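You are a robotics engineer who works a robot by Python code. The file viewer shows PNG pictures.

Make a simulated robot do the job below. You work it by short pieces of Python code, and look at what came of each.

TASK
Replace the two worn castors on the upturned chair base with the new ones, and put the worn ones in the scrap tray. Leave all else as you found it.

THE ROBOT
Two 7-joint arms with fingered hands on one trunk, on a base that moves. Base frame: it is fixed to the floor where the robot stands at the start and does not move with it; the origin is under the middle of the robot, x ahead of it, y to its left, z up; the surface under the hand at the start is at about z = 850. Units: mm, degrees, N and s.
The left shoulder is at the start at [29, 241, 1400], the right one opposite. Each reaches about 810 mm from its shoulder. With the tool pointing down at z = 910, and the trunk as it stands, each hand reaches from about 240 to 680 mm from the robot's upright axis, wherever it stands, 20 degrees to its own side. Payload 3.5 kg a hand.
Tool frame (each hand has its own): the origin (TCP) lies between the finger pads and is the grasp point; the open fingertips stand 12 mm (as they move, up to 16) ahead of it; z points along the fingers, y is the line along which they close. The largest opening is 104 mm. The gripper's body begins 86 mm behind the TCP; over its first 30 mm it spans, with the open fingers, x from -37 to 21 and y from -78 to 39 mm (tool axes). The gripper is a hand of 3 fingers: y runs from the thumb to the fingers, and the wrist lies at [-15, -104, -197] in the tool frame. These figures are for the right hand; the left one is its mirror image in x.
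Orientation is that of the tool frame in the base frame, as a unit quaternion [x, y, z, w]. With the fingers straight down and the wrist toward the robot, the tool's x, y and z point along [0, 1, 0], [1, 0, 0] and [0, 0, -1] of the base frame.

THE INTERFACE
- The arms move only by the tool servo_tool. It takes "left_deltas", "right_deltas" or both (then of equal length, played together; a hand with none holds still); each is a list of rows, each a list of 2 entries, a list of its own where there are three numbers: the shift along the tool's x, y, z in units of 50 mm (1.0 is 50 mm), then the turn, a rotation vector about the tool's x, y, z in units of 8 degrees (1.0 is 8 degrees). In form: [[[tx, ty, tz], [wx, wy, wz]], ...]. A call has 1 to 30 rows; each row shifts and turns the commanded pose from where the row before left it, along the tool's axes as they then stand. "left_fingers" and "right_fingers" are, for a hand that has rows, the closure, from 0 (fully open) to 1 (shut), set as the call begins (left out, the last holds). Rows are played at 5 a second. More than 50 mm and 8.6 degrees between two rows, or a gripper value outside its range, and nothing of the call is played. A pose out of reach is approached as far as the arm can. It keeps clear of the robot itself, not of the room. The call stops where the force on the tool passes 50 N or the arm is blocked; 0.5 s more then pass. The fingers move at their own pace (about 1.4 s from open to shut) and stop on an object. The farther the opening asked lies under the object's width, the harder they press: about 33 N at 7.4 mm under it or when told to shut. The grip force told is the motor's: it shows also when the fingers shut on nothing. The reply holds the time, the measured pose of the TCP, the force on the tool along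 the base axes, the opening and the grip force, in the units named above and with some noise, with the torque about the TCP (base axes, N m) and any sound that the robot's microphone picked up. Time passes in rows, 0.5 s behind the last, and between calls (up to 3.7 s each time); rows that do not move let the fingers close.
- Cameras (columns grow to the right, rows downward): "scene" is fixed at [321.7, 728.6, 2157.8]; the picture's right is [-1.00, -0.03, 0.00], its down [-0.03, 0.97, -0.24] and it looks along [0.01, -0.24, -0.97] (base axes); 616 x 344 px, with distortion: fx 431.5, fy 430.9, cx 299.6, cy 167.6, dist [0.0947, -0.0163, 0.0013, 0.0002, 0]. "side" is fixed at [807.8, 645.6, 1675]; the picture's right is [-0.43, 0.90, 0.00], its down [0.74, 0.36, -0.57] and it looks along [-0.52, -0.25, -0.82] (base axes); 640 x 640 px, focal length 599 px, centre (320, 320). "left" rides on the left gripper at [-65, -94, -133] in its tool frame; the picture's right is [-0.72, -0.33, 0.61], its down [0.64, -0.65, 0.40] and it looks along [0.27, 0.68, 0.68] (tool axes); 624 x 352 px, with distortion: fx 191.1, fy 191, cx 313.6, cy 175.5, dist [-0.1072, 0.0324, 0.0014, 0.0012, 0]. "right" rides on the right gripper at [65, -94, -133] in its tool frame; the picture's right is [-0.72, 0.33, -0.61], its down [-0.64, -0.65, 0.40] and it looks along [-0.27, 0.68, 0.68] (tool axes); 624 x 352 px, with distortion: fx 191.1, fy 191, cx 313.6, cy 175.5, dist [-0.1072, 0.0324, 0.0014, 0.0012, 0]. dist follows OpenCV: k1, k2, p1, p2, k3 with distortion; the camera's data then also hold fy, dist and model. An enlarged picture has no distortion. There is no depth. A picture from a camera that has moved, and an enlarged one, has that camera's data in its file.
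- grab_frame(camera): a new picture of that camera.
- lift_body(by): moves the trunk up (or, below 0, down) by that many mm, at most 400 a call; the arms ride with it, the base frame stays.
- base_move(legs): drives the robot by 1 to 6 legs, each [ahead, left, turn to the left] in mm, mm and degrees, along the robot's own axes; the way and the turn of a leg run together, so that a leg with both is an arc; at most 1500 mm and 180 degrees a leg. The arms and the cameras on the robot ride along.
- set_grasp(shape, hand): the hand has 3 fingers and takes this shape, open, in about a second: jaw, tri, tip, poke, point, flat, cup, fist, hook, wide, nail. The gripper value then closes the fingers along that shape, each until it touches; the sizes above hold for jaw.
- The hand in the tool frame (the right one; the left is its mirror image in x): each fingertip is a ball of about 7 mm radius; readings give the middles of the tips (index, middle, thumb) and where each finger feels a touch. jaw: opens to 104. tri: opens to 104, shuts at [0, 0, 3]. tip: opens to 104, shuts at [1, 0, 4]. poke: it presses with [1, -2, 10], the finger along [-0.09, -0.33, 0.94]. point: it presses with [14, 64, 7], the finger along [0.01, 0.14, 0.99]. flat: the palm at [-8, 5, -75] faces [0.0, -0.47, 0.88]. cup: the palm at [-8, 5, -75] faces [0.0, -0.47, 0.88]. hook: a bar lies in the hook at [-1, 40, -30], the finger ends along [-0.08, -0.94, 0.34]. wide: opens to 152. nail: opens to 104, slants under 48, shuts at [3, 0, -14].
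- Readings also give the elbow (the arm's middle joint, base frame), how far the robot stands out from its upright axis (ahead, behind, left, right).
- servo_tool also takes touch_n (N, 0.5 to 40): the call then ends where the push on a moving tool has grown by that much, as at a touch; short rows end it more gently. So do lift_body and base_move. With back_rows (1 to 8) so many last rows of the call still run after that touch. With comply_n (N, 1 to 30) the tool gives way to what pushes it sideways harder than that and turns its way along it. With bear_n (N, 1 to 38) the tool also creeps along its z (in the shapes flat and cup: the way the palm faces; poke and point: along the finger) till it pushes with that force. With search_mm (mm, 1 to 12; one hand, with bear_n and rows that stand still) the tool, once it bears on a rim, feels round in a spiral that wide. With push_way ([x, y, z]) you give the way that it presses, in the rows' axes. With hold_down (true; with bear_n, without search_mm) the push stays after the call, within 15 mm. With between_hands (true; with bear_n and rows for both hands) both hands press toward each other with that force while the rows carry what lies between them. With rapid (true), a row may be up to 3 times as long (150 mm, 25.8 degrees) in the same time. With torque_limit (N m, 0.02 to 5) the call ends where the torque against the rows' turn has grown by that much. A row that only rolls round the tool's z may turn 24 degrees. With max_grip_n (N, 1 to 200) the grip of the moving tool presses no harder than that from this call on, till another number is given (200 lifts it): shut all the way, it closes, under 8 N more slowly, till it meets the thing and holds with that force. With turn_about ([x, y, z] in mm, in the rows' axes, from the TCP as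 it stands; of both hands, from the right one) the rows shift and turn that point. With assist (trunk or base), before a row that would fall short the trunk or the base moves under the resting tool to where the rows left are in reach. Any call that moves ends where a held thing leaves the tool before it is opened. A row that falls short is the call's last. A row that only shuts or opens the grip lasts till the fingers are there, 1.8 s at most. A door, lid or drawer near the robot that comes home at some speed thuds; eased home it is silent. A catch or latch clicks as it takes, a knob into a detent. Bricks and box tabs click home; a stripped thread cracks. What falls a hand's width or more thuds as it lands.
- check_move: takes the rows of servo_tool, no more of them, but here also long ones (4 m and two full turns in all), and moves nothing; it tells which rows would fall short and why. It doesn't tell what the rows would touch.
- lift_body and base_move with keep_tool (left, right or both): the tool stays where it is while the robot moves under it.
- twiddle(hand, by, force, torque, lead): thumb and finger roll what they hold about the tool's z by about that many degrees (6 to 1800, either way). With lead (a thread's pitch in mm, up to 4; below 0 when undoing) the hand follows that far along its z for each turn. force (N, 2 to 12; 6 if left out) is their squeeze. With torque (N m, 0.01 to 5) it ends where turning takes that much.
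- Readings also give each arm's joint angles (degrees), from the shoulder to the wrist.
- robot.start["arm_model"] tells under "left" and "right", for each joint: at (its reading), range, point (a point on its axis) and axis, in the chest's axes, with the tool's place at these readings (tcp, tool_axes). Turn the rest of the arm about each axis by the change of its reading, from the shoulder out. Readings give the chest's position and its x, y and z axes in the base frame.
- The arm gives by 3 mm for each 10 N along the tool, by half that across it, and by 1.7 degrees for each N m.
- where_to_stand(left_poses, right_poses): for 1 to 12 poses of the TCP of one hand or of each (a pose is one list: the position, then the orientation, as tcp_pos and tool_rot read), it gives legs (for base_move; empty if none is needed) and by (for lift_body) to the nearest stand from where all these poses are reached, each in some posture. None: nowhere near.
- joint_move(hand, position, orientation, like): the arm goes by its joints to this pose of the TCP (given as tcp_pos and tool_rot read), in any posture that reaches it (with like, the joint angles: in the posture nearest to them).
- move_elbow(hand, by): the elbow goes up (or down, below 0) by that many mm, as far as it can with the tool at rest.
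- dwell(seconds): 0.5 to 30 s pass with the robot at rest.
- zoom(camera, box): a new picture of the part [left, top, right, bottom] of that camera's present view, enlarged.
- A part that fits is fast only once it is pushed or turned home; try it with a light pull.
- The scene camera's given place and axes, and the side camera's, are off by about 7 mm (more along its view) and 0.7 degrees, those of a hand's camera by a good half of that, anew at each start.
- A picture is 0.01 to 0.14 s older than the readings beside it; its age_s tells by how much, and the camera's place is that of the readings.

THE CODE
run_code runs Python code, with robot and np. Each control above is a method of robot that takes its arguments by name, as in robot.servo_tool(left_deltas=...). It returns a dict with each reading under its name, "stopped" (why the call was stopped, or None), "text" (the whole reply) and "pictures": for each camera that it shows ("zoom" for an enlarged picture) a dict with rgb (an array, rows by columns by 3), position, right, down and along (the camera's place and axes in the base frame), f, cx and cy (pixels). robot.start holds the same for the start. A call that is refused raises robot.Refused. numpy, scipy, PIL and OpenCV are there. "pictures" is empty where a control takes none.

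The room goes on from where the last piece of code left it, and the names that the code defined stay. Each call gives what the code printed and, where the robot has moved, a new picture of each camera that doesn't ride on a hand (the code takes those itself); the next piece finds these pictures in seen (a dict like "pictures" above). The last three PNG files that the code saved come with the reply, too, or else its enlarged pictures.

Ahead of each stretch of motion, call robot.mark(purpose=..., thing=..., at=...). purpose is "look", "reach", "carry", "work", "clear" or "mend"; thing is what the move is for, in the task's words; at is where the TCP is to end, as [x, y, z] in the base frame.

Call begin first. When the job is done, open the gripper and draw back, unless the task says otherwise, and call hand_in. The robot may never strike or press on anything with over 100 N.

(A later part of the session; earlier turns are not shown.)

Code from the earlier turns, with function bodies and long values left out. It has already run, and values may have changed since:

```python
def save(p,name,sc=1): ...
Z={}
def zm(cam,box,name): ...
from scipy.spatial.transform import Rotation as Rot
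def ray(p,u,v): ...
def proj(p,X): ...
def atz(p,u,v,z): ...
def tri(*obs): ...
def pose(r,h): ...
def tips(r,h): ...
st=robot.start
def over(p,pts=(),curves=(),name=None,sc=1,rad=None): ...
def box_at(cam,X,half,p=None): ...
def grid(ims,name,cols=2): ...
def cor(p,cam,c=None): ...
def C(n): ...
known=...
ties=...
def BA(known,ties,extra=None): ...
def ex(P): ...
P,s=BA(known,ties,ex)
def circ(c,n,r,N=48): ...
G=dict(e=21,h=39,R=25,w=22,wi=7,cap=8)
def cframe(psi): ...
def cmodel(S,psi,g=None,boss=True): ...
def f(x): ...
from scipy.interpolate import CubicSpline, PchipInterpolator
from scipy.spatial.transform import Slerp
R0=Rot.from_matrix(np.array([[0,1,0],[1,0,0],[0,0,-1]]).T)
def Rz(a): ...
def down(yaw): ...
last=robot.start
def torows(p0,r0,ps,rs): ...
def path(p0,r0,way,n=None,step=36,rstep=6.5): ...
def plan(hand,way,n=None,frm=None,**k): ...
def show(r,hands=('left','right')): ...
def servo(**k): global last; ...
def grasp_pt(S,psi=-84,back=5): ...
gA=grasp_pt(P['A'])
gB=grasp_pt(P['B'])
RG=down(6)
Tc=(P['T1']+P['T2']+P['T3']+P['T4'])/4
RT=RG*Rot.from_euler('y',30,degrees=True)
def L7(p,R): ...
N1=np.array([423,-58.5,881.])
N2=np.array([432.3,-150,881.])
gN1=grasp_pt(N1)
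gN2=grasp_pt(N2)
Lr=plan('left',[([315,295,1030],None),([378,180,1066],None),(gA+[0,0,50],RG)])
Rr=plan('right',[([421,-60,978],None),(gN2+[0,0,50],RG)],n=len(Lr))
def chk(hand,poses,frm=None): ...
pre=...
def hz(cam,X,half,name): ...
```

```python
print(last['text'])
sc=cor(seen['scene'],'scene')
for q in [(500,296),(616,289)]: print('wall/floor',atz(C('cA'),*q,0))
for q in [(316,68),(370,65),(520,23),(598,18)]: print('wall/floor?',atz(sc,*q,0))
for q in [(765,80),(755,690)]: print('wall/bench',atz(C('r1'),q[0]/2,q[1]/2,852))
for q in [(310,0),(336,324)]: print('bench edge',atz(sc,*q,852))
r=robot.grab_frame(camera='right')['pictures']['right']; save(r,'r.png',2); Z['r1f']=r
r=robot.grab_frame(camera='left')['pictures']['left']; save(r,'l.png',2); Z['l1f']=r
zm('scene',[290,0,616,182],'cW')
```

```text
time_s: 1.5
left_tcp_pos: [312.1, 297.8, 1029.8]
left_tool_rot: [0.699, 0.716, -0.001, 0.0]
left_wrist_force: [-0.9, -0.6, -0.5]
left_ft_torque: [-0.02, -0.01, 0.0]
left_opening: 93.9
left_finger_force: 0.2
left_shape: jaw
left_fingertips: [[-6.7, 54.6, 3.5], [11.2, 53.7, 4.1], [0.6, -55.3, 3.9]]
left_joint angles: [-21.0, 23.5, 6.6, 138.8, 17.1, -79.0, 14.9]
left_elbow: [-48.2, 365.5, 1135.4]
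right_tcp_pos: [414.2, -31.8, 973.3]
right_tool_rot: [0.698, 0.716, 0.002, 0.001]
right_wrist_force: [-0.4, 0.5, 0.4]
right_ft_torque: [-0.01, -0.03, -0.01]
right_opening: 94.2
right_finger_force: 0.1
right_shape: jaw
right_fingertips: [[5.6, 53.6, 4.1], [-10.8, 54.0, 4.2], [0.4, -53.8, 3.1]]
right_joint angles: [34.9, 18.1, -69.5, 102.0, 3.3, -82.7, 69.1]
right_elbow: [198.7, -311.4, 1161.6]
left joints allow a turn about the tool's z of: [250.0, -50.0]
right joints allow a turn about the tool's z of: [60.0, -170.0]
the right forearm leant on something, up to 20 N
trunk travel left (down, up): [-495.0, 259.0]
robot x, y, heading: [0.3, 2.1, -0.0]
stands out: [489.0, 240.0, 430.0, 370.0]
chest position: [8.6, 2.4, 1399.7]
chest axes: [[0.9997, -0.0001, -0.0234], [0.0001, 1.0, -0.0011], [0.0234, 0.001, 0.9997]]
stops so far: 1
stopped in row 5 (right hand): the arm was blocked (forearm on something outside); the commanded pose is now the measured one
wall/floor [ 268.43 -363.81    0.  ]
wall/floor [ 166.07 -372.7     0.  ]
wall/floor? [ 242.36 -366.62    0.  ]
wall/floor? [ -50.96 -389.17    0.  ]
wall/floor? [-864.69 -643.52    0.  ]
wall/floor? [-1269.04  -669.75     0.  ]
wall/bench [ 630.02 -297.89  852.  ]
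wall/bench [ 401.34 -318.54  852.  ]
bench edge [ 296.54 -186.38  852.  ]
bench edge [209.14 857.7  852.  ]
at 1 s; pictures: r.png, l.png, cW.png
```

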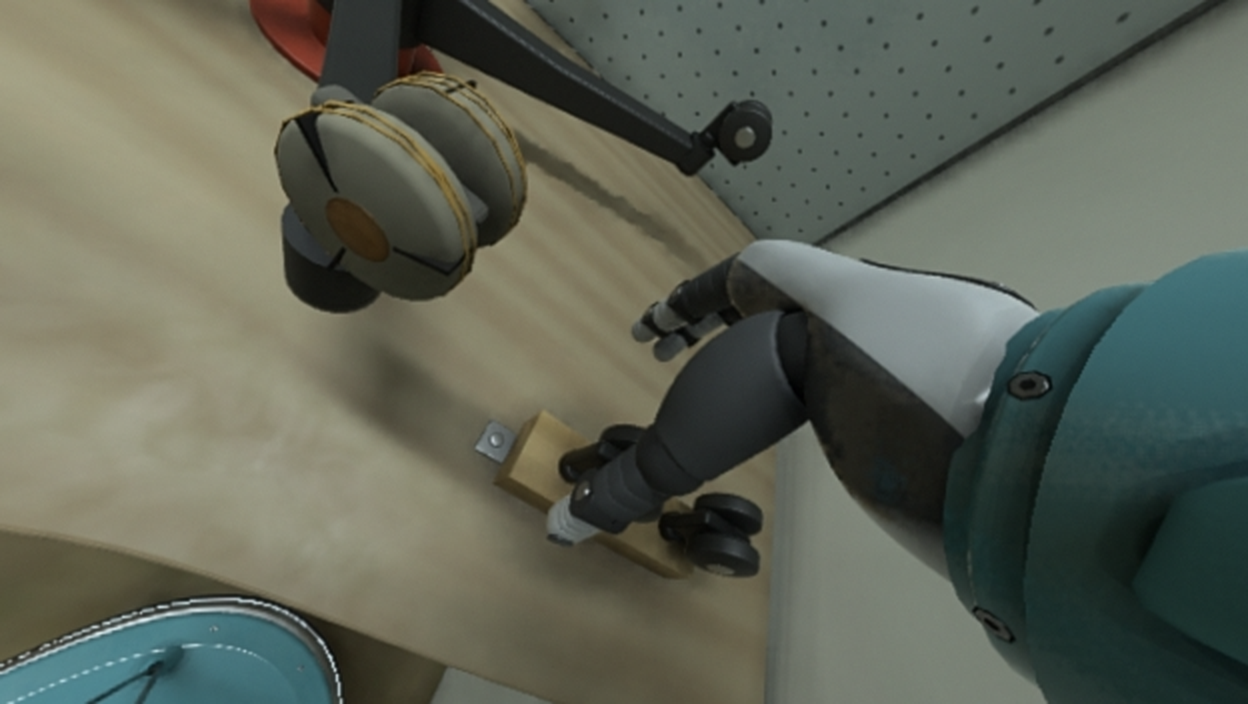

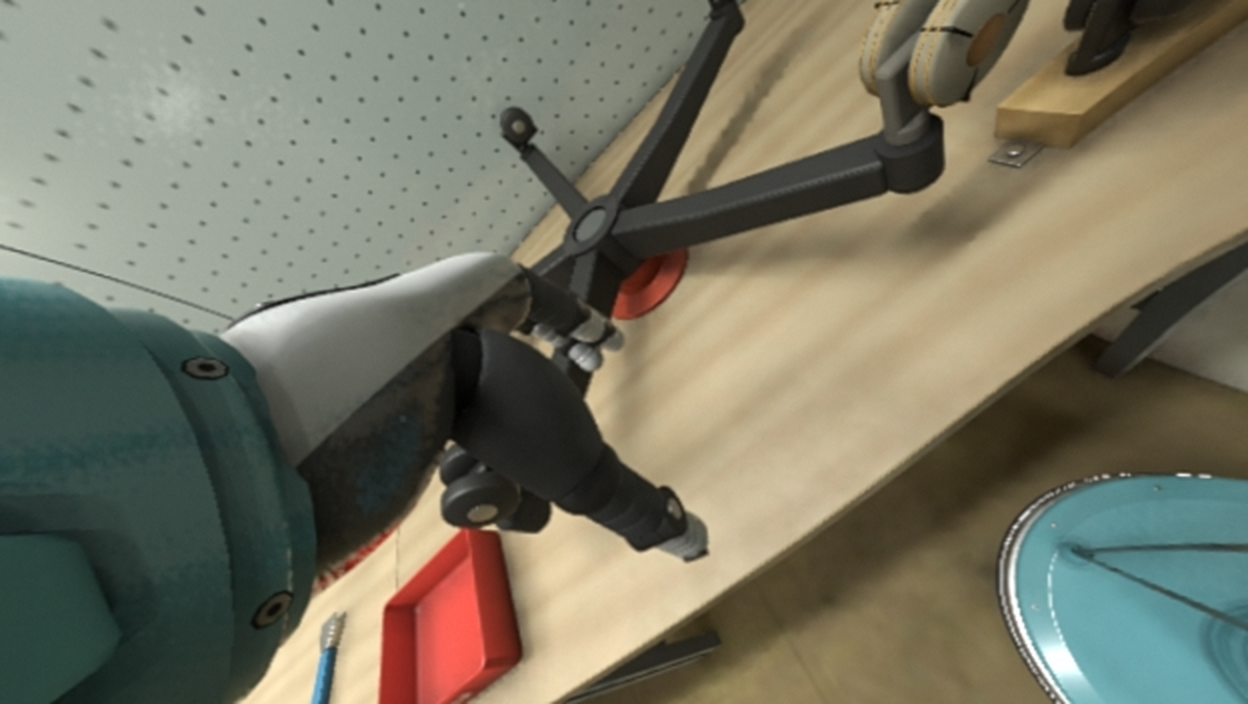

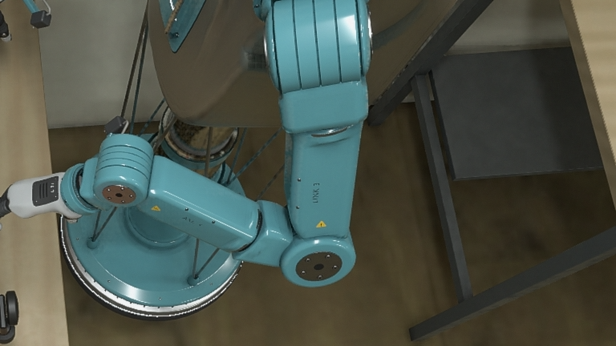

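```python
AM=robot.start['arm_model']
def chest(r): return np.array(r['chest position'],float), np.array(r['chest axes'],float).T
def fk(hand,q,ch):
    m=AM[hand]; R=np.eye(3); tt=np.zeros(3); pts=[];axs=[]
    for i in range(7):
        p=np.array(m['point'][i]); a=np.array(m['axis'][i]); a=a/np.linalg.norm(a)
        pts.append(R@p+tt); axs.append(R@a)
        Ri=Rot.from_rotvec(a*np.radians(q[i]-m['at'][i])).as_matrix()
        tt=tt+R@(p-Ri@p); R=R@Ri
    c,M=ch
    return c+M@(R@np.array(m['tcp'])+tt), Rot.from_matrix(M@R@np.array(m['tool_axes']).T), c+np.array(pts)@M.T, np.array(axs)@M.T
def ik(hand,q,ch,p,R,it=30):
    q=np.array(q,float)
    for _ in range(it):
        tp,tr,pts,axs=fk(hand,q,ch)
        e=np.r_[(p-tp)/300,(R*tr.inv()).as_rotvec()]
        if np.linalg.norm(e)<1e-4: break
        J=np.vstack([np.cross(axs,tp-pts).T/300,axs.T]); e*=min(1,0.05/np.linalg.norm(e))
        q+=np.degrees(J.T@np.linalg.solve(J@J.T+1e-4*np.eye(6),e))
    return q
for h in('left','right'):
    q=ik(h,st[h+'_joint angles'],chest(last),*pose(last,h),it=100); print(h,q,last[h+'_joint angles'],fk(h,q,chest(last))[2][3],last[h+'_elbow'], fk(h,last[h+'_joint angles'],chest(last))[0])
def wallgap(E): return (E[1]-(-370+0.088*(E[0]-200)))-59
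for dy in(0,100,150,200,250):
    c,M=chest(last); q=np.array(last['right_joint angles']); ql=np.array(last['left_joint angles'])
    for d in np.linspace(0,dy,6):
        ch=(c+[0,d,0],M); q=ik('right',q,ch,*pose(last,'right')); ql=ik('left',ql,ch,*pose(last,'left'))
    out=[]
    for p in(gN2+[0,0,50],gN2,gN2+[0,0,60],gA+[0,0,50],gN1):
        q=ik('right',q,ch,p,RG,100); out.append(round(wallgap(fk('right',q,ch)[2][3])))
    ql=ik('left',ql,ch,gA,RG,100)
    print(dy,out,q,'left',ql,fk('left',ql,ch)[2][3])
for dy in(150,200):
    o=np.array([0,-dy,0]); print('dy',dy)
    a=torows(*pose(last,'left'),[np.array([378,180,1066])+o,gA+o+[0,0,50],gA+o,gA+o+[0,0,80]],[RG]*4)
    b=torows(*pose(last,'right'),[gN2+o+[0,0,50],gN2+o+[0,0,50],gN2+o,gN2+o+[0,0,80]],[RG]*4)
    print(robot.check_move(left_deltas=a,right_deltas=b)['text'])
```

```text
left [-21.1   23.06   6.69 139.15  16.9  -79.3   14.59] [-21.0, 23.5, 6.6, 138.8, 17.1, -79.0, 14.9] [ -50.42  363.93 1132.72] [-48.2, 365.5, 1135.4] [ 313.21  298.72 1028.96]
right [ 35.3   18.39 -70.02 102.41   3.43 -83.06  69.62] [34.9, 18.1, -69.5, 102.0, 3.3, -82.7, 69.1] [ 201.36 -307.91 1160.58] [198.7, -311.4, 1161.6] [414.8  -30.73 972.09]
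0 [-104, -91, -107, 96, -30] [ 34.4   25.24 -72.39  96.63   5.13 -67.95  67.66] left [  2.99  -4.29 -30.04 116.84 -23.32 -88.64  29.22] [  62.11  205.72 1100.19]
100 [-60, -44, -62, 98, -2] [ 31.9   41.09 -68.88 102.63  10.12 -58.58  64.53] left [  5.87 -16.98 -38.13 102.46 -34.89 -86.86  36.03] [  73.48  237.63 1118.48]
150 [-28, -13, -30, 100, 20] [ 30.61  48.27 -67.11 103.09  13.33 -52.27  62.4 ] left [  7.96 -23.33 -40.68  92.79 -39.27 -85.24  40.71] [  81.33  256.05 1133.9 ]
200 [10, 24, 7, 103, 47] [ 29.6   54.77 -65.78 101.86  17.22 -45.11  59.68] left [ 10.96 -29.95 -42.03  81.09 -42.9  -83.11  46.39] [  91.72  275.47 1154.52]
250 [52, 65, 50, 112, 80] [ 29.37  60.45 -65.55  98.95  22.14 -37.31  56.06] left [ 15.73 -37.11 -41.79  66.37 -45.82 -80.26  53.52] [ 106.27  295.48 1182.72]
dy 150
every row is in reach
left fingertips at the last pose, as now bent (base frame): [[445.0, -72.0, 1095.0], [443.0, -55.0, 1095.0], [336.0, -78.0, 1096.0]]
right fingertips at the last pose, as now bent (base frame): [[487.0, -304.0, 997.0], [490.0, -321.0, 997.0], [381.0, -321.0, 998.0]]
dy 200
every row is in reach
left fingertips at the last pose, as now bent (base frame): [[445.0, -122.0, 1095.0], [443.0, -105.0, 1095.0], [336.0, -128.0, 1096.0]]
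right fingertips at the last pose, as now bent (base frame): [[487.0, -354.0, 997.0], [490.0, -371.0, 997.0], [381.0, -371.0, 998.0]]
at 1 s; pictures: scene, side
```

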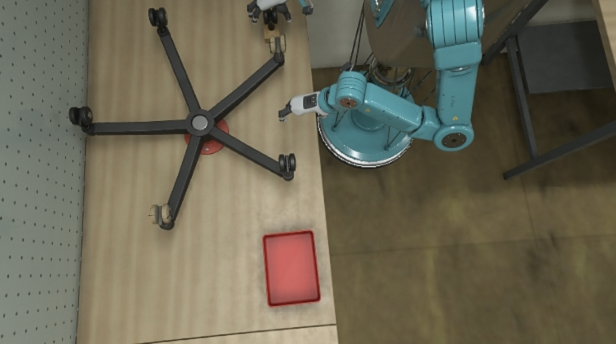

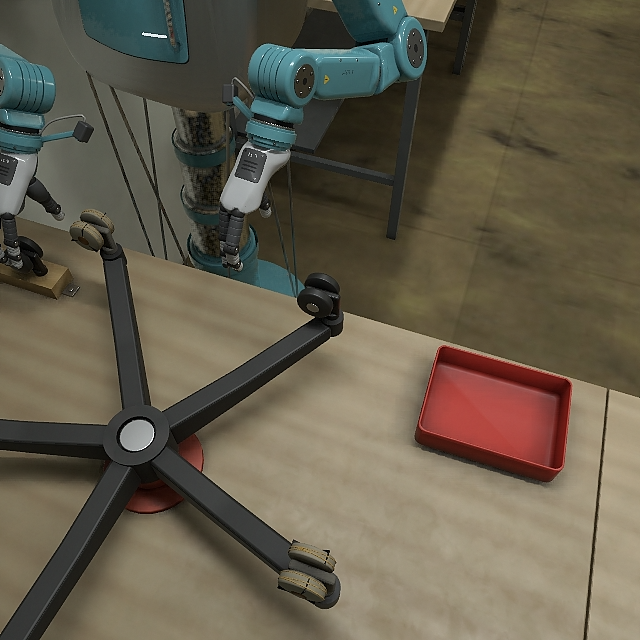

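```python
def swivel(hand,q,ch,dz):
    q=np.array(q,float); p,R,pts,_=fk(hand,q,ch); z0=pts[3][2]
    for _ in range(400):
        tp,tr,pts,axs=fk(hand,q,ch); J=np.vstack([np.cross(axs,tp-pts).T/300,axs.T]); nv=np.linalg.svd(J)[2][-1]
        g=(fk(hand,q+nv*0.1,ch)[2][3][2]-pts[3][2])/0.1
        if abs(pts[3][2]-z0)>=abs(dz) or abs(g)<0.05: break
        q=ik(hand,q+nv*0.5*np.sign(g*dz),ch,p,R)
    return q
for dy in(120,150,180):
  for dz in(-20,-35,-50):
    c,M=chest(last); q=np.array(last['right_joint angles'])
    for d in np.linspace(0,dy,6):
        ch=(c+[0,d,0],M); q=ik('right',q,ch,*pose(last,'right'))
    e0=fk('right',q,ch)[2][3]; q=swivel('right',q,ch,dz); e1=fk('right',q,ch)[2][3]
    out=[]
    for p in(gN2+[0,0,50],gN2,gN2+[0,0,60],gA+[0,0,50],gN1):
        q=ik('right',q,ch,p,RG,100); E=fk('right',q,ch)[2][3]; out.append((round(wallgap(E)),np.round(E-[0,dy,0]).tolist()))
    print(dy,dz,e0,e1,out,q)
```

```text
120 -20 [ 165.21 -288.97 1189.87] [ 145.29 -276.64 1169.16] [(-39, [116.0, -477.0, 1235.0]), (-23, [115.0, -461.0, 1214.0]), (-42, [117.0, -480.0, 1240.0]), (113, [208.0, -317.0, 1169.0]), (16, [138.0, -420.0, 1183.0])] [ 24.7   41.59 -58.84 103.02  10.86 -57.3   56.84]
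120 -35 [ 165.21 -288.97 1189.87] [ 130.02 -264.19 1154.18] [(-29, [106.0, -469.0, 1218.0]), (-13, [103.0, -452.0, 1199.0]), (-32, [106.0, -471.0, 1222.0]), (126, [193.0, -305.0, 1154.0]), (26, [125.0, -411.0, 1170.0])] [ 20.05  39.15 -52.08 103.02  10.38 -58.15  51.47]
120 -50 [ 165.21 -288.97 1189.87] [ 114.   -247.96 1139.4 ] [(-15, [94.0, -456.0, 1199.0]), (1, [91.0, -439.0, 1182.0]), (-18, [95.0, -459.0, 1203.0]), (142, [177.0, -291.0, 1141.0]), (39, [111.0, -399.0, 1157.0])] [ 15.58  36.04 -45.25 103.02   9.75 -59.04  45.63]
150 -20 [ 154.57 -280.8  1202.51] [ 136.22 -269.47 1181.95] [(-21, [109.0, -490.0, 1251.0]), (-5, [110.0, -474.0, 1227.0]), (-24, [109.0, -493.0, 1256.0]), (114, [201.0, -347.0, 1175.0]), (29, [130.0, -438.0, 1196.0])] [ 23.89  45.87 -57.69 103.09  13.39 -53.55  55.63]
150 -35 [ 154.57 -280.8  1202.51] [ 122.77 -258.49 1167.32] [(-13, [100.0, -483.0, 1236.0]), (4, [100.0, -466.0, 1213.0]), (-16, [100.0, -486.0, 1241.0]), (126, [188.0, -336.0, 1161.0]), (38, [118.0, -430.0, 1183.0])] [ 19.45  43.62 -51.19 103.09  13.32 -54.51  50.63]
150 -50 [ 154.57 -280.8  1202.51] [ 108.57 -244.07 1152.34] [(-2, [90.0, -473.0, 1218.0]), (15, [89.0, -456.0, 1198.0]), (-5, [90.0, -476.0, 1222.0]), (140, [174.0, -323.0, 1147.0]), (49, [106.0, -420.0, 1170.0])] [ 15.18  40.75 -44.6  103.09  13.12 -55.56  45.18]
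180 -20 [ 143.69 -270.59 1216.71] [ 126.97 -260.51 1196.62] [(0, [103.0, -500.0, 1266.0]), (15, [106.0, -484.0, 1240.0]), (-3, [103.0, -503.0, 1272.0]), (115, [191.0, -377.0, 1185.0]), (44, [122.0, -454.0, 1208.0])] [ 23.19  49.95 -56.71 102.56  16.14 -49.48  54.21]
180 -35 [ 143.69 -270.59 1216.71] [ 114.02 -250.03 1181.16] [(6, [94.0, -494.0, 1252.0]), (23, [96.0, -478.0, 1227.0]), (3, [94.0, -497.0, 1257.0]), (127, [179.0, -366.0, 1169.0]), (52, [111.0, -446.0, 1196.0])] [ 18.52  47.66 -49.84 102.56  16.44 -50.64  49.06]
180 -50 [ 143.69 -270.59 1216.71] [ 101.55 -237.35 1166.35] [(14, [86.0, -487.0, 1236.0]), (32, [87.0, -469.0, 1212.0]), (11, [86.0, -490.0, 1241.0]), (140, [167.0, -354.0, 1156.0]), (62, [100.0, -438.0, 1183.0])] [ 14.46  45.01 -43.52 102.56  16.6  -51.82  43.97]
at 1 s; pictures: none, as the robot has not moved
```

```python
for dy in(150,180):
  for dz in(-75,-90,-105):
    c,M=chest(last); q=np.array(last['right_joint angles'])
    for d in np.linspace(0,dy,6):
        ch=(c+[0,d,0],M); q=ik('right',q,ch,*pose(last,'right'))
    e0=fk('right',q,ch)[2][3]; q=swivel('right',q,ch,dz); e1=fk('right',q,ch)[2][3]
    out=[]
    for p in(gN2+[0,0,50],gN2,gN2+[0,0,60],gA+[0,0,50],gN1):
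        q=ik('right',q,ch,p,RG,100); E=fk('right',q,ch)[2][3]; out.append((round(wallgap(E)),np.round(E-[0,dy,0]).tolist()))
    print(dy,dz,e0,e1,out,q)
```

```text
150 -75 [ 154.57 -280.8  1202.51] [  83.17 -209.05 1127.09] [(29, [72.0, -444.0, 1181.0]), (45, [70.0, -428.0, 1167.0]), (26, [72.0, -447.0, 1184.0]), (172, [147.0, -294.0, 1126.0]), (77, [84.0, -394.0, 1146.0])] [  8.39  34.03 -32.96 103.09  12.38 -57.61  34.37]
150 -90 [ 154.57 -280.8  1202.51] [  66.51 -176.44 1112.14] [(60, [62.0, -413.0, 1154.0]), (74, [59.0, -399.0, 1145.0]), (57, [63.0, -416.0, 1156.0]), (201, [126.0, -267.0, 1114.0]), (104, [69.0, -369.0, 1129.0])] [  4.43  27.85 -24.77 103.09  11.46 -59.18  25.67]
150 -105 [ 154.57 -280.8  1202.51] [  44.95 -106.2  1097.47] [(128, [57.0, -346.0, 1118.0]), (138, [52.0, -337.0, 1114.0]), (126, [58.0, -348.0, 1119.0]), (265, [88.0, -206.0, 1104.0]), (165, [49.0, -309.0, 1106.0])] [ -0.15  14.54 -10.86 103.09   8.92 -61.86   8.68]
180 -75 [ 143.69 -270.59 1216.71] [  80.34 -208.24 1141.44] [(38, [70.0, -465.0, 1203.0]), (55, [70.0, -447.0, 1184.0]), (34, [70.0, -468.0, 1207.0]), (167, [145.0, -329.0, 1135.0]), (84, [82.0, -417.0, 1161.0])] [  8.36  39.26 -32.98 102.56  16.54 -54.06  34.53]
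180 -90 [ 143.69 -270.59 1216.71] [  67.19 -183.23 1126.25] [(60, [61.0, -443.0, 1179.0]), (76, [61.0, -427.0, 1165.0]), (57, [62.0, -446.0, 1182.0]), (189, [130.0, -308.0, 1123.0]), (104, [70.0, -399.0, 1146.0])] [  4.95  34.44 -26.08 102.56  16.2  -55.74  27.56]
180 -105 [ 143.69 -270.59 1216.71] [  53.97 -148.23 1111.32] [(93, [55.0, -411.0, 1152.0]), (107, [54.0, -397.0, 1143.0]), (90, [56.0, -414.0, 1154.0]), (221, [111.0, -278.0, 1111.0]), (133, [58.0, -371.0, 1129.0])] [  1.77  27.73 -18.06 102.56  15.41 -57.87  18.61]
at 1 s; pictures: none, as the robot has not moved
```

```python
robot.mark(purpose='mend',thing='right elbow clear of the wall',at=last['right_tcp_pos'])
last=robot.base_move(legs=[[0,160,0]],keep_tool='both'); show(last)
print(last['right_elbow'],wallgap(last['right_elbow']),last['robot x, y, heading'],last['right_joint angles'],last['left_joint angles'])
if not last['stopped']:
    last=robot.move_elbow(hand='right',by=float(1115-last['right_elbow'][2])); show(last)
    print(last['right_elbow'],wallgap(last['right_elbow']),last['right_joint angles'])
    q=np.array(last['right_joint angles']); ch=chest(last)
    for p in(gN2+[0,0,50],gN2,gN2+[0,0,60],gA+[0,0,50],gN1):
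        q=ik('right',q,ch,p,RG,100); E=fk('right',q,ch)[2][3]; print(round(wallgap(E)),E)
```

```text
t 5.3 stopped: None
left [ 310.7  295.5 1029.8] rot [-0.08  0.24  1.38] F [-0.4, -0.4, -0.1] T [-0.01, -0.02, -0.02] open 93.9 grip 0.0
right [415.2 -34.5 973.4] rot [ 0.16 -0.16  1.46] F [-0.4, 0.6, -1.0] T [0.0, 0.01, 0.01] open 94.2 grip 0.1
  | the right forearm leant on something, up to 12 N
  | stops so far: 1
[149.9, -283.2, 1204.6] 32.2088 [2.3, 158.9, 0.1] [29.9, 45.6, -62.0, 114.0, 12.7, -68.3, 64.8] [-12.3, 5.2, -25.3, 137.5, -16.9, -89.1, 22.0]
t 6.7 stopped: None
left [ 310.5  295.6 1029.9] rot [-0.08  0.24  1.38] F [-0.2, 0.8, -0.2] T [-0.01, -0.01, -0.02] open 93.9 grip 0.1
right [415.2 -34.5 973.4] rot [ 0.32 -0.16  1.62] F [-1.5, 0.9, -0.6] T [0.01, -0.02, 0.0] open 94.2 grip 0.1
  | stops so far: 1
[73.0, -192.5, 1119.0] 129.676 [5.1, 23.8, -25.4, 113.9, 5.2, -73.3, 31.5]
48 [  64.63 -275.03 1170.3 ]
63 [  63.02 -259.58 1157.95]
45 [  65.61 -277.84 1172.85]
188 [ 133.54 -129.28 1120.52]
94 [  74.69 -228.32 1139.69]
at 7 s; pictures: scene, side
```

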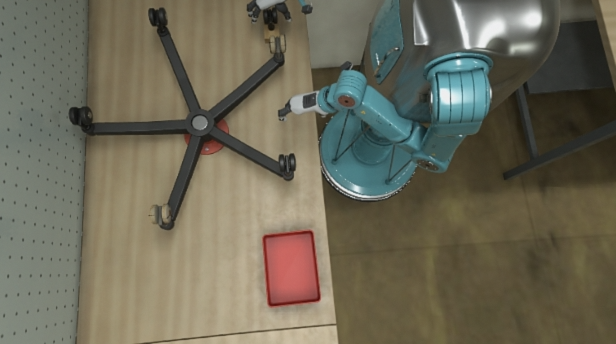

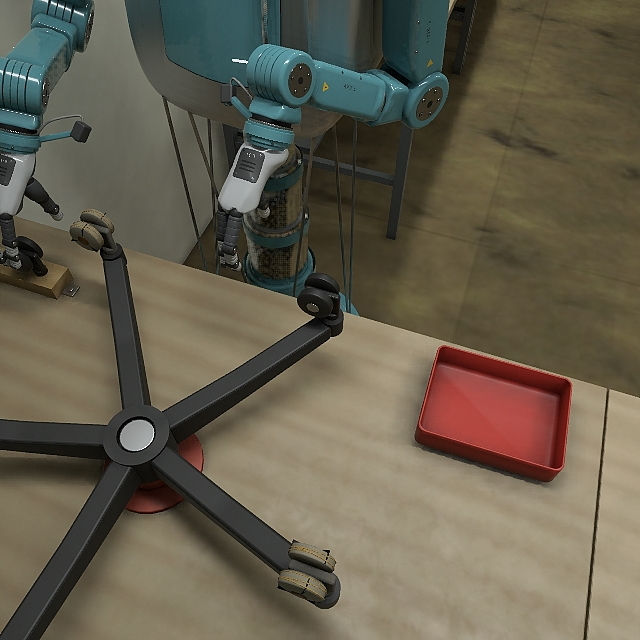

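```python
Lr=plan('left',[([375,190,1066],None),(gA+[0,0,45],RG)]); Rr=plan('right',[([426,-110,972],RG)],n=len(Lr))
c=robot.check_move(left_deltas=Lr,right_deltas=Rr)['text']; print(len(Lr),c)
if c.startswith('every row'):
    robot.mark(purpose='reach',thing='near worn castor (left hand) and a new castor (right hand)',at=list(map(float,gA)))
    q=ik('right',last['right_joint angles'],chest(last),np.array([426,-110,972]),RG,100); print('pred',fk('right',q,chest(last))[2][3])
    servo(left_deltas=Lr,right_deltas=Rr)
    print(last['right_elbow'],wallgap(last['right_elbow']),last['left_elbow'],last['left_joint angles'])
    hz('left',gA-[0,0,10],110,'l2'); hz('right',gN2-[0,0,10],110,'r2'); hz('side',gA+[0,0,15],80,'s2'); hz('scene',gA,70,'c2')
    grid([over(C('l2'),curves=cmodel(P['A'],-84),sc=2),over(C('r2'),curves=cmodel(N1,-84,boss=False)+cmodel(N2,-84,boss=False),sc=2)],'g1.png',1)
    grid([over(C('s2'),tips(last,'left'),curves=cmodel(P['A'],-84),rad=7),over(C('c2'),tips(last,'left'),curves=cmodel(P['A'],-84),rad=7)],'g2.png')
    save(Z['r2'],'g3.png',2)
```

```text
10 every row is in reach
left fingertips at the last pose, as now bent (base frame): [[447.0, 78.0, 1060.0], [445.0, 95.0, 1060.0], [338.0, 72.0, 1061.0]]
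right fingertips at the last pose, as now bent (base frame): [[478.0, -99.0, 968.0], [481.0, -116.0, 968.0], [371.0, -116.0, 969.0]]
pred [  67.73 -247.57 1150.29]
t 9.1 stopped: None
left [ 392.7   78.4 1064. ] rot [ 0.08 -0.08  6.16] F [0.8, -0.2, -0.5] T [0.0, 0.01, -0.01] open 93.9 grip 0.0
right [ 424.9 -110.1  972. ] rot [ 0.08 -0.08  5.59] F [0.1, -0.1, 0.1] T [0.01, -0.01, -0.05] open 94.2 grip 0.1
  | left joints allow a turn about the tool's z of: [170.0, 0.0]
  | right joints allow a turn about the tool's z of: [120.0, -200.0]
  | stops so far: 1
[66.3, -249.0, 1148.4] 73.7656 [197.8, 326.2, 1157.5] [33.4, -9.3, -61.8, 95.9, -10.8, -104.9, 64.5]
at 9 s; pictures: scene, side, g1.png, g2.png, g3.png
```

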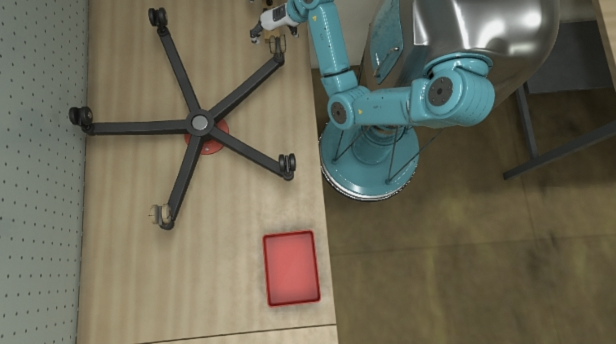

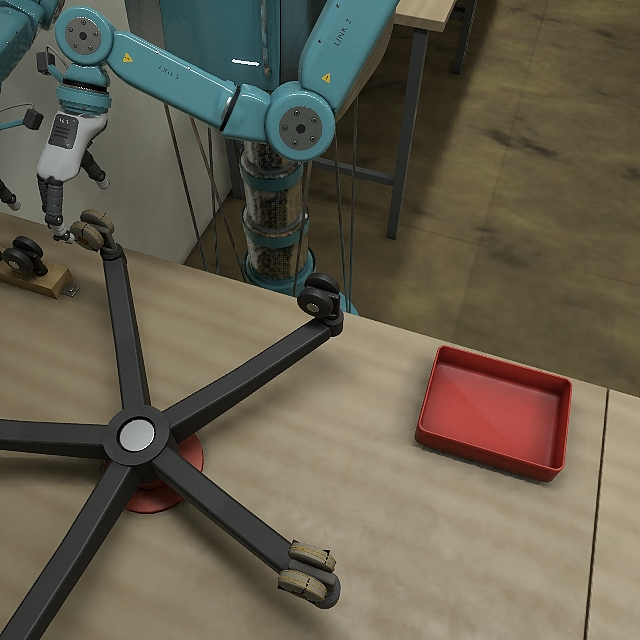

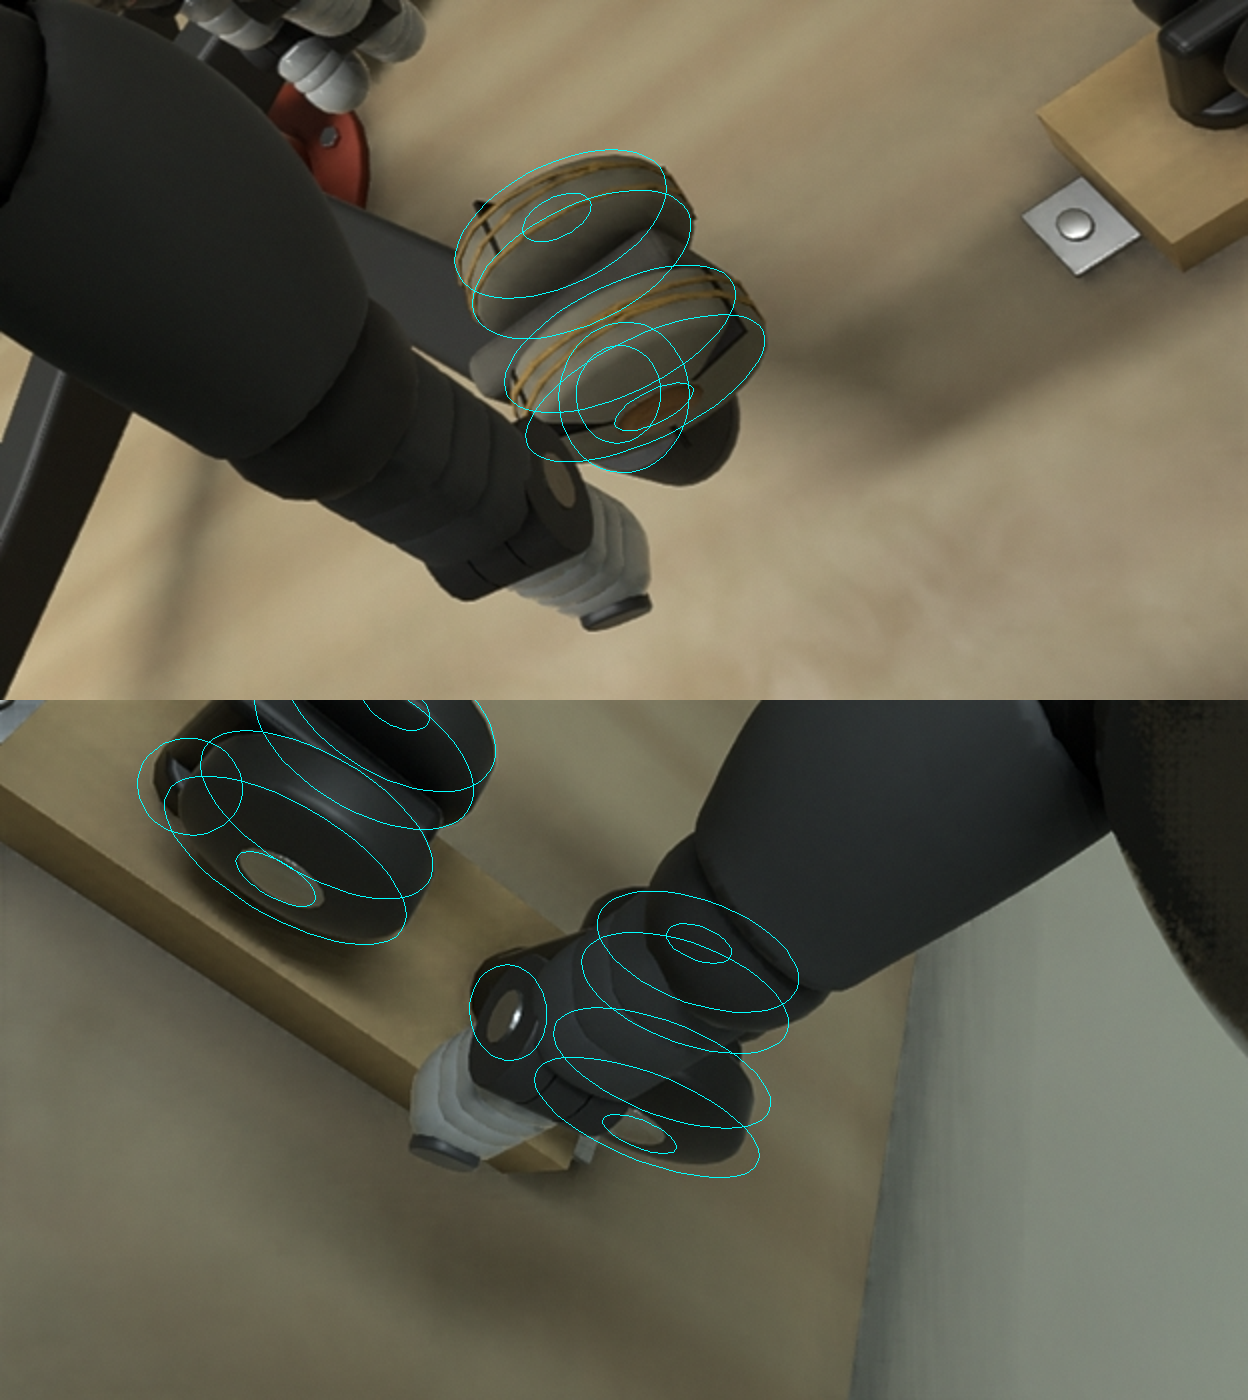

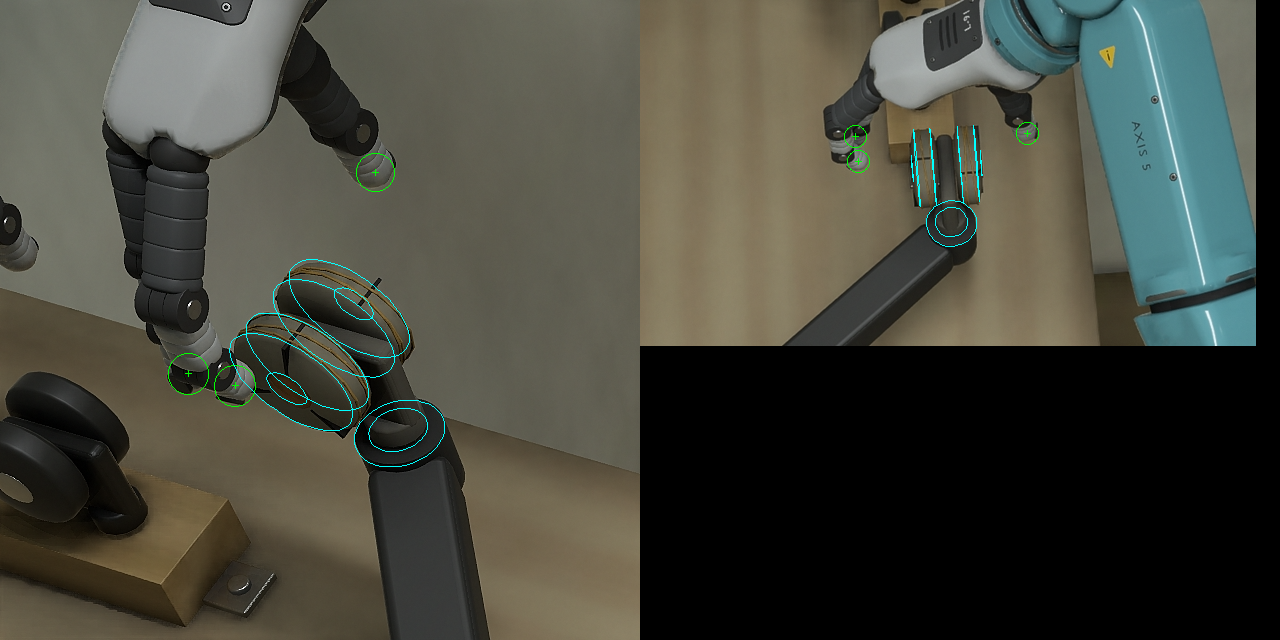

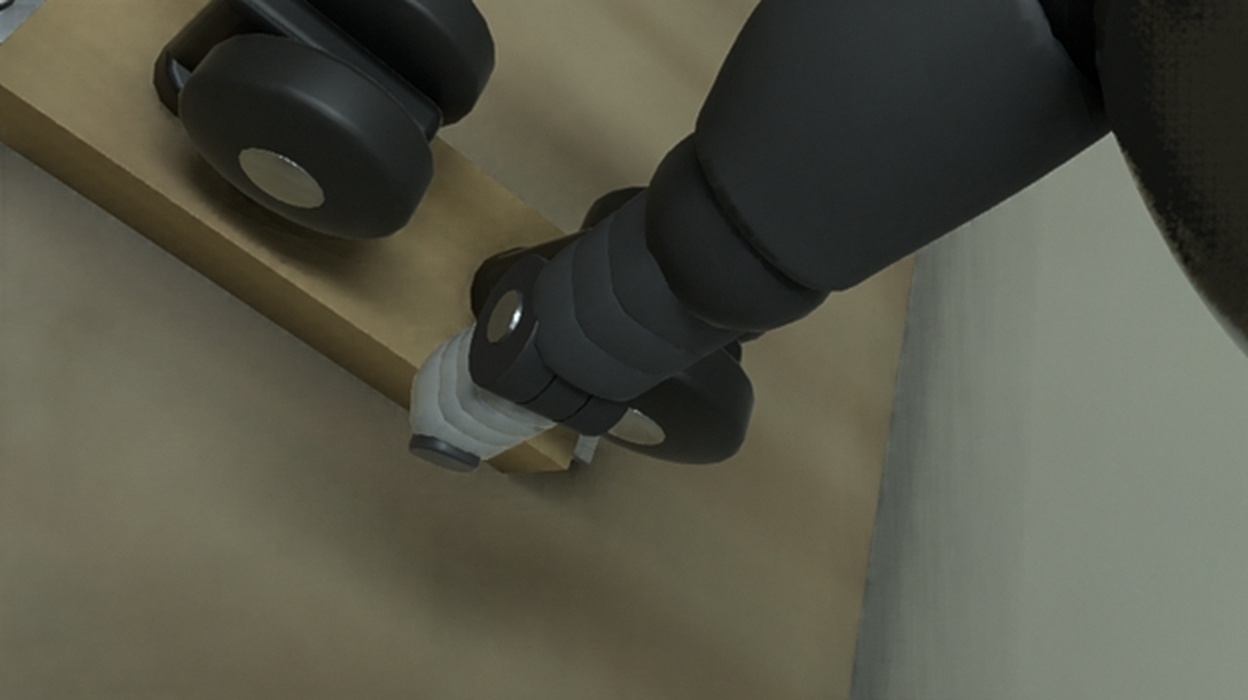

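```python
ties['N1c']=[('rN',315,193),('r2',140.5,89)]
ties['N2c']=[('rN',457,278),('r1',310.5,208),('r2',317.5,213,2.5)]
ties['P3']=[('rN',406,289),('r1',273.5,220),('r2',284.5,235.5)]
ties['P2']+=[('r1',35,82.5),('l1',523.5,158.5),('l2',586.5,121.5)]
ties['P1']+=[('l1',414,145.5),('l2',518,58)]
ties['scr']+=[('r1',20,34),('l1',436,204.5),('l2',537.5,112)]
ties['Ac']=[('rA',310,245),('l1',396,56.5),('l2',330,202.5)]
def ex2(P): return ex(P)+[(P['P3'][2]-P['P2'][2])/.3,(P['N1c'][2]-P['N2c'][2])/.5]
P,s=BA(known,ties,ex2)
for k,v in P.items(): print(k,v)
d=P['P3']-P['P2']; print('block dir',np.degrees(np.arctan2(d[1],d[0])),np.linalg.norm(d))
t,n=cframe(-84)
for k in('N1c','N2c','Ac'): print(k,P[k]+n*G['w']-t*G['e']-[0,0,G['h']])
N1=P['N1c']+n*G['w']-t*G['e']-[0,0,G['h']]; N2=P['N2c']+n*G['w']-t*G['e']-[0,0,G['h']]
cv=cmodel(N1,-84,boss=False)+cmodel(N2,-84,boss=False)
grid([over(C('r1'),curves=cv),over(C('r2'),curves=cv),over(C('c1'),curves=cv),over(C('l1'),curves=cv+cmodel(P['A'],-84)),over(C('s2'),curves=cv+cmodel(P['A'],-84)),over(C('l2'),curves=cv+cmodel(P['A'],-84))],'g1.png')
```

```text
cost 38.95732600646996 n 167 max 2.92487772368456
{'side': array([ 2.69,  0.4 ,  4.49, -0.11,  0.15,  0.24]), 'scene': array([ 1.25, -5.48, -1.09, -0.33,  0.31,  0.58]), 'left': array([-0.2 ,  0.86, -1.81, -0.34,  0.06, -0.66]), 'right': array([-0.43,  2.94, -1.96, -0.29, -0.27, -0.54])}
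hub [617.06 296.47 954.03]
A [388.88  93.33 977.63]
C [353.87 451.04 977.44]
B [682.06 594.89 977.62]
P1 [442.04 -21.15 882.32]
P2 [393.92 -26.49 882.3 ]
scr [417.2  -11.99 858.57]
T1 [282.91 602.28 899.33]
T2 [259.63 793.44 899.62]
T3 [399.52 810.74 899.81]
T4 [424.54 620.17 899.47]
N1c [401.93 -82.57 918.45]
N2c [ 411.7  -173.19  918.36]
P3 [ 410.7  -185.34  882.27]
Ac [ 369.36   71.9  1017.74]
block dir -83.9708582325236 159.73034117266252
N1c [422.51 -60.27 877.35]
N2c [ 432.28 -150.9   877.26]
Ac [389.95  94.2  976.64]
at 9 s; pictures: g1.png
```

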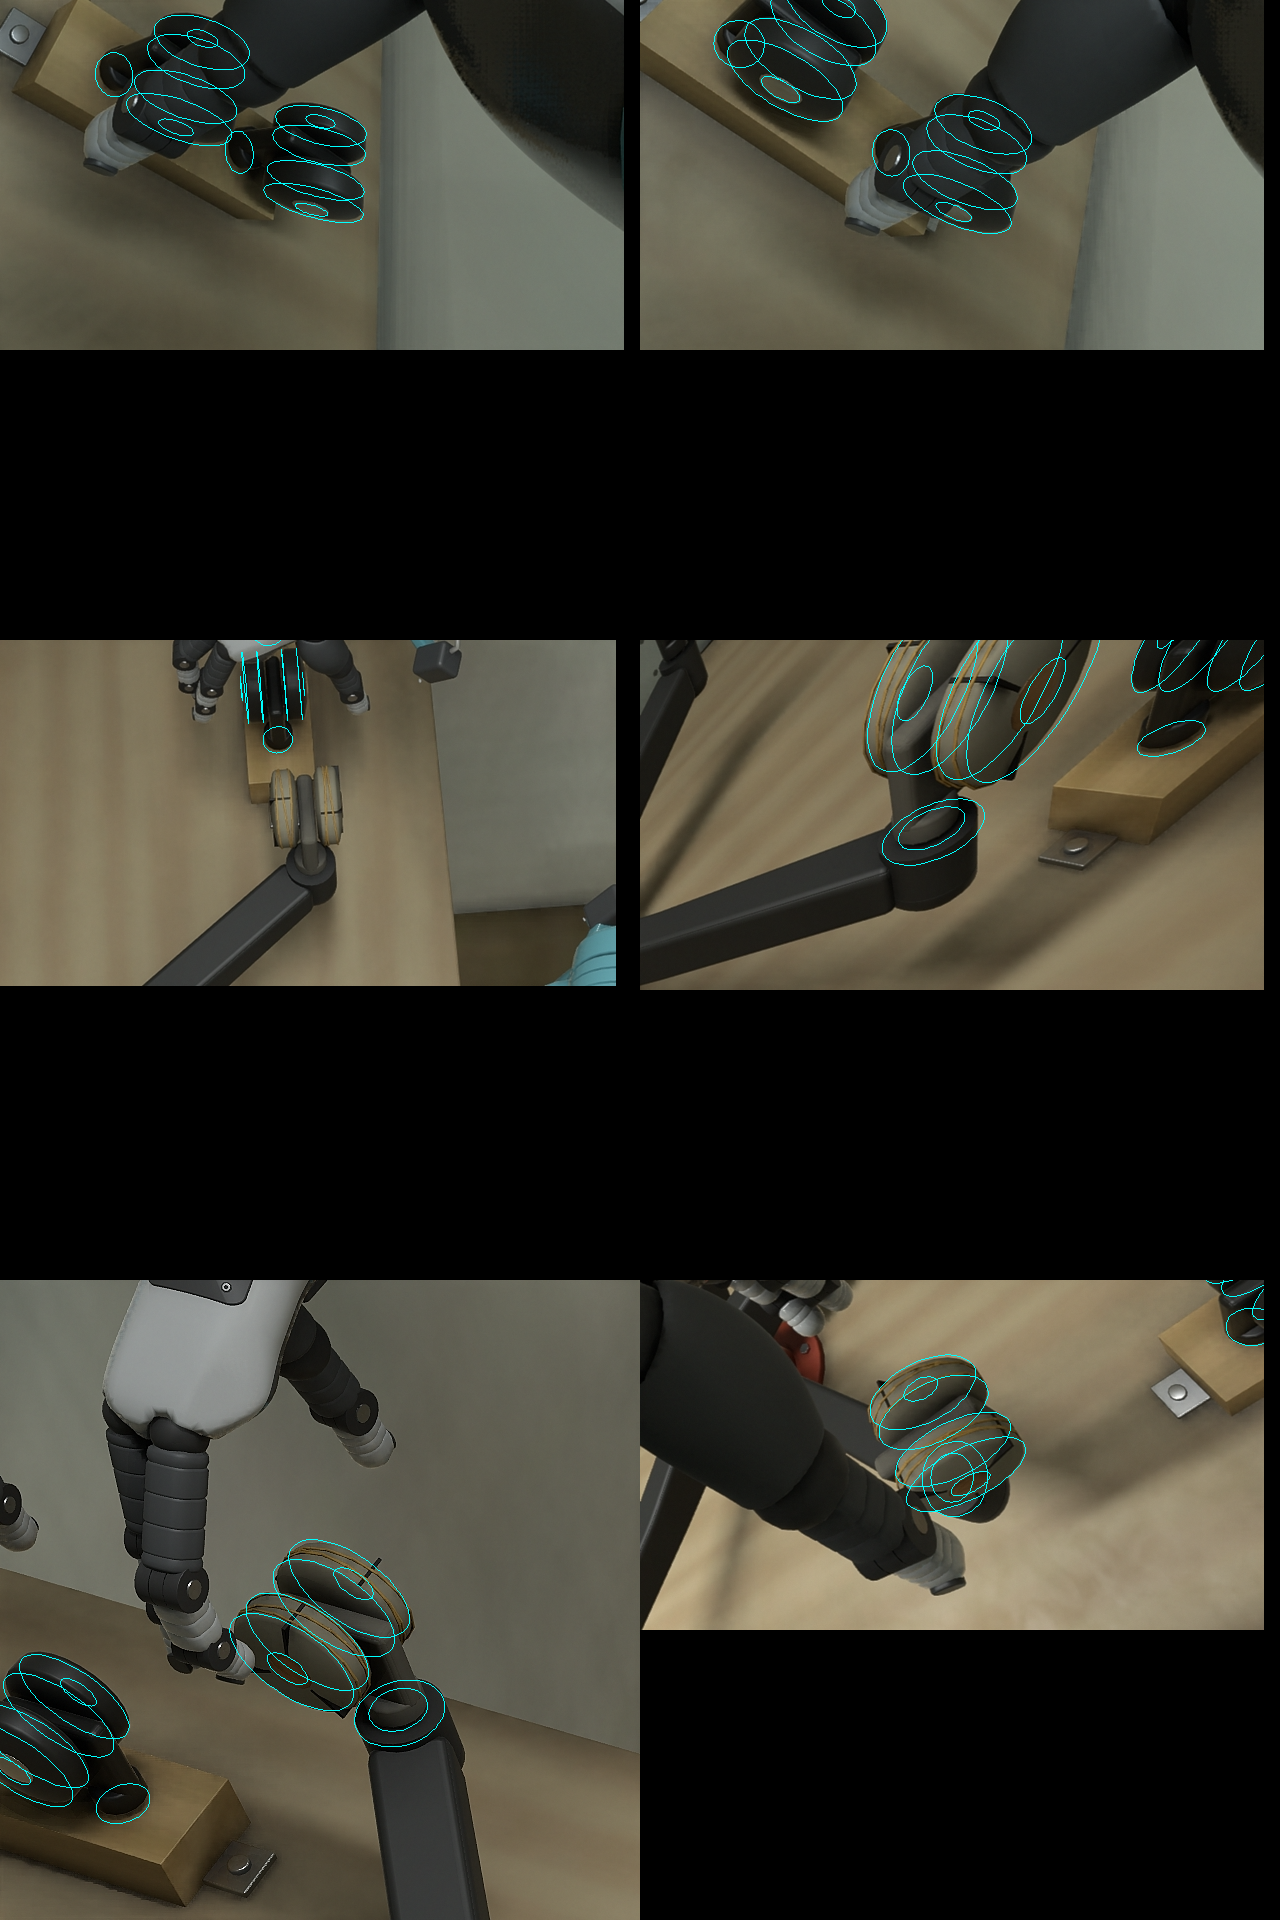

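```python
SA=np.array([389.3,93.6,977.3]); N1=np.array([422.2,-59.7,878.]); N2=np.array([431.9,-150.2,878.])
gA=grasp_pt(SA); gN1=grasp_pt(N1); gN2=grasp_pt(N2); print(gA,gN2)
Rr=plan('right',[([432,-158,955],RG),(gN2,RG)],n=7); Lr=plan('left',[(gA,RG)],n=7)
c=robot.check_move(left_deltas=Lr,right_deltas=Rr)['text']; print(c)
if c.startswith('every row'):
    robot.mark(purpose='reach',thing='near worn castor (left hand) and a new castor (right hand)',at=list(map(float,gA)))
    servo(left_deltas=Lr,right_deltas=Rr,left_fingers=0.25,right_fingers=0.25)
    print(last['right_elbow'],wallgap(last['right_elbow']))
    hz('left',gA-[0,0,10],110,'l3'); hz('right',gN2-[0,0,10],110,'r3'); hz('side',gA+[0,0,15],80,'s3'); hz('scene',gA,70,'c3')
    grid([over(C('l3'),tips(last,'left'),curves=cmodel(SA,-84),sc=2),over(C('r3'),tips(last,'right'),curves=cmodel(N2,-84,boss=False),sc=2)],'g1.png',1)
    grid([over(C('s3'),tips(last,'left'),curves=cmodel(SA,-84),rad=7),over(C('c3'),tips(last,'left'),curves=cmodel(SA,-84),rad=7)],'g2.png')
    grid([over(C('l3'),sc=2),over(C('r3'),sc=2)],'g3.png',1)
    print(last['left_fingertips'],last['right_fingertips'])
```

```text
[ 390.87   78.66 1018.4 ] [ 433.47 -165.14  919.1 ]
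every row is in reach
left fingertips at the last pose, as now bent (base frame): [[445.0, 78.0, 1015.0], [444.0, 95.0, 1015.0], [336.0, 73.0, 1016.0]]
right fingertips at the last pose, as now bent (base frame): [[487.0, -154.0, 915.0], [489.0, -171.0, 915.0], [380.0, -172.0, 916.0]]
t 11.0 stopped: None
left [ 390.5   79.  1019.1] rot [ 0.08 -0.08  6.16] F [0.8, 0.0, 0.0] T [0.02, -0.01, 0.0] open 76.3 grip 0.1
right [ 434.3 -166.7  918.8] rot [-0.32  0.    6.16] F [-0.2, 0.3, -0.5] T [0.0, 0.02, 0.01] open 77.3 grip 0.2
  | left joints allow a turn about the tool's z of: [160.0, -20.0]
  | right joints allow a turn about the tool's z of: [180.0, -120.0]
  | stops so far: 1
[64.2, -260.8, 1157.0] 62.15039999999999
[[-5.6, 46.2, 4.6], [11.5, 45.4, 3.5], [0.2, -46.3, 2.9]] [[6.3, 45.8, 3.6], [-10.6, 45.3, 4.4], [0.2, -46.3, 3.8]]
at 11 s; pictures: scene, side, g1.png, g2.png, g3.png
```

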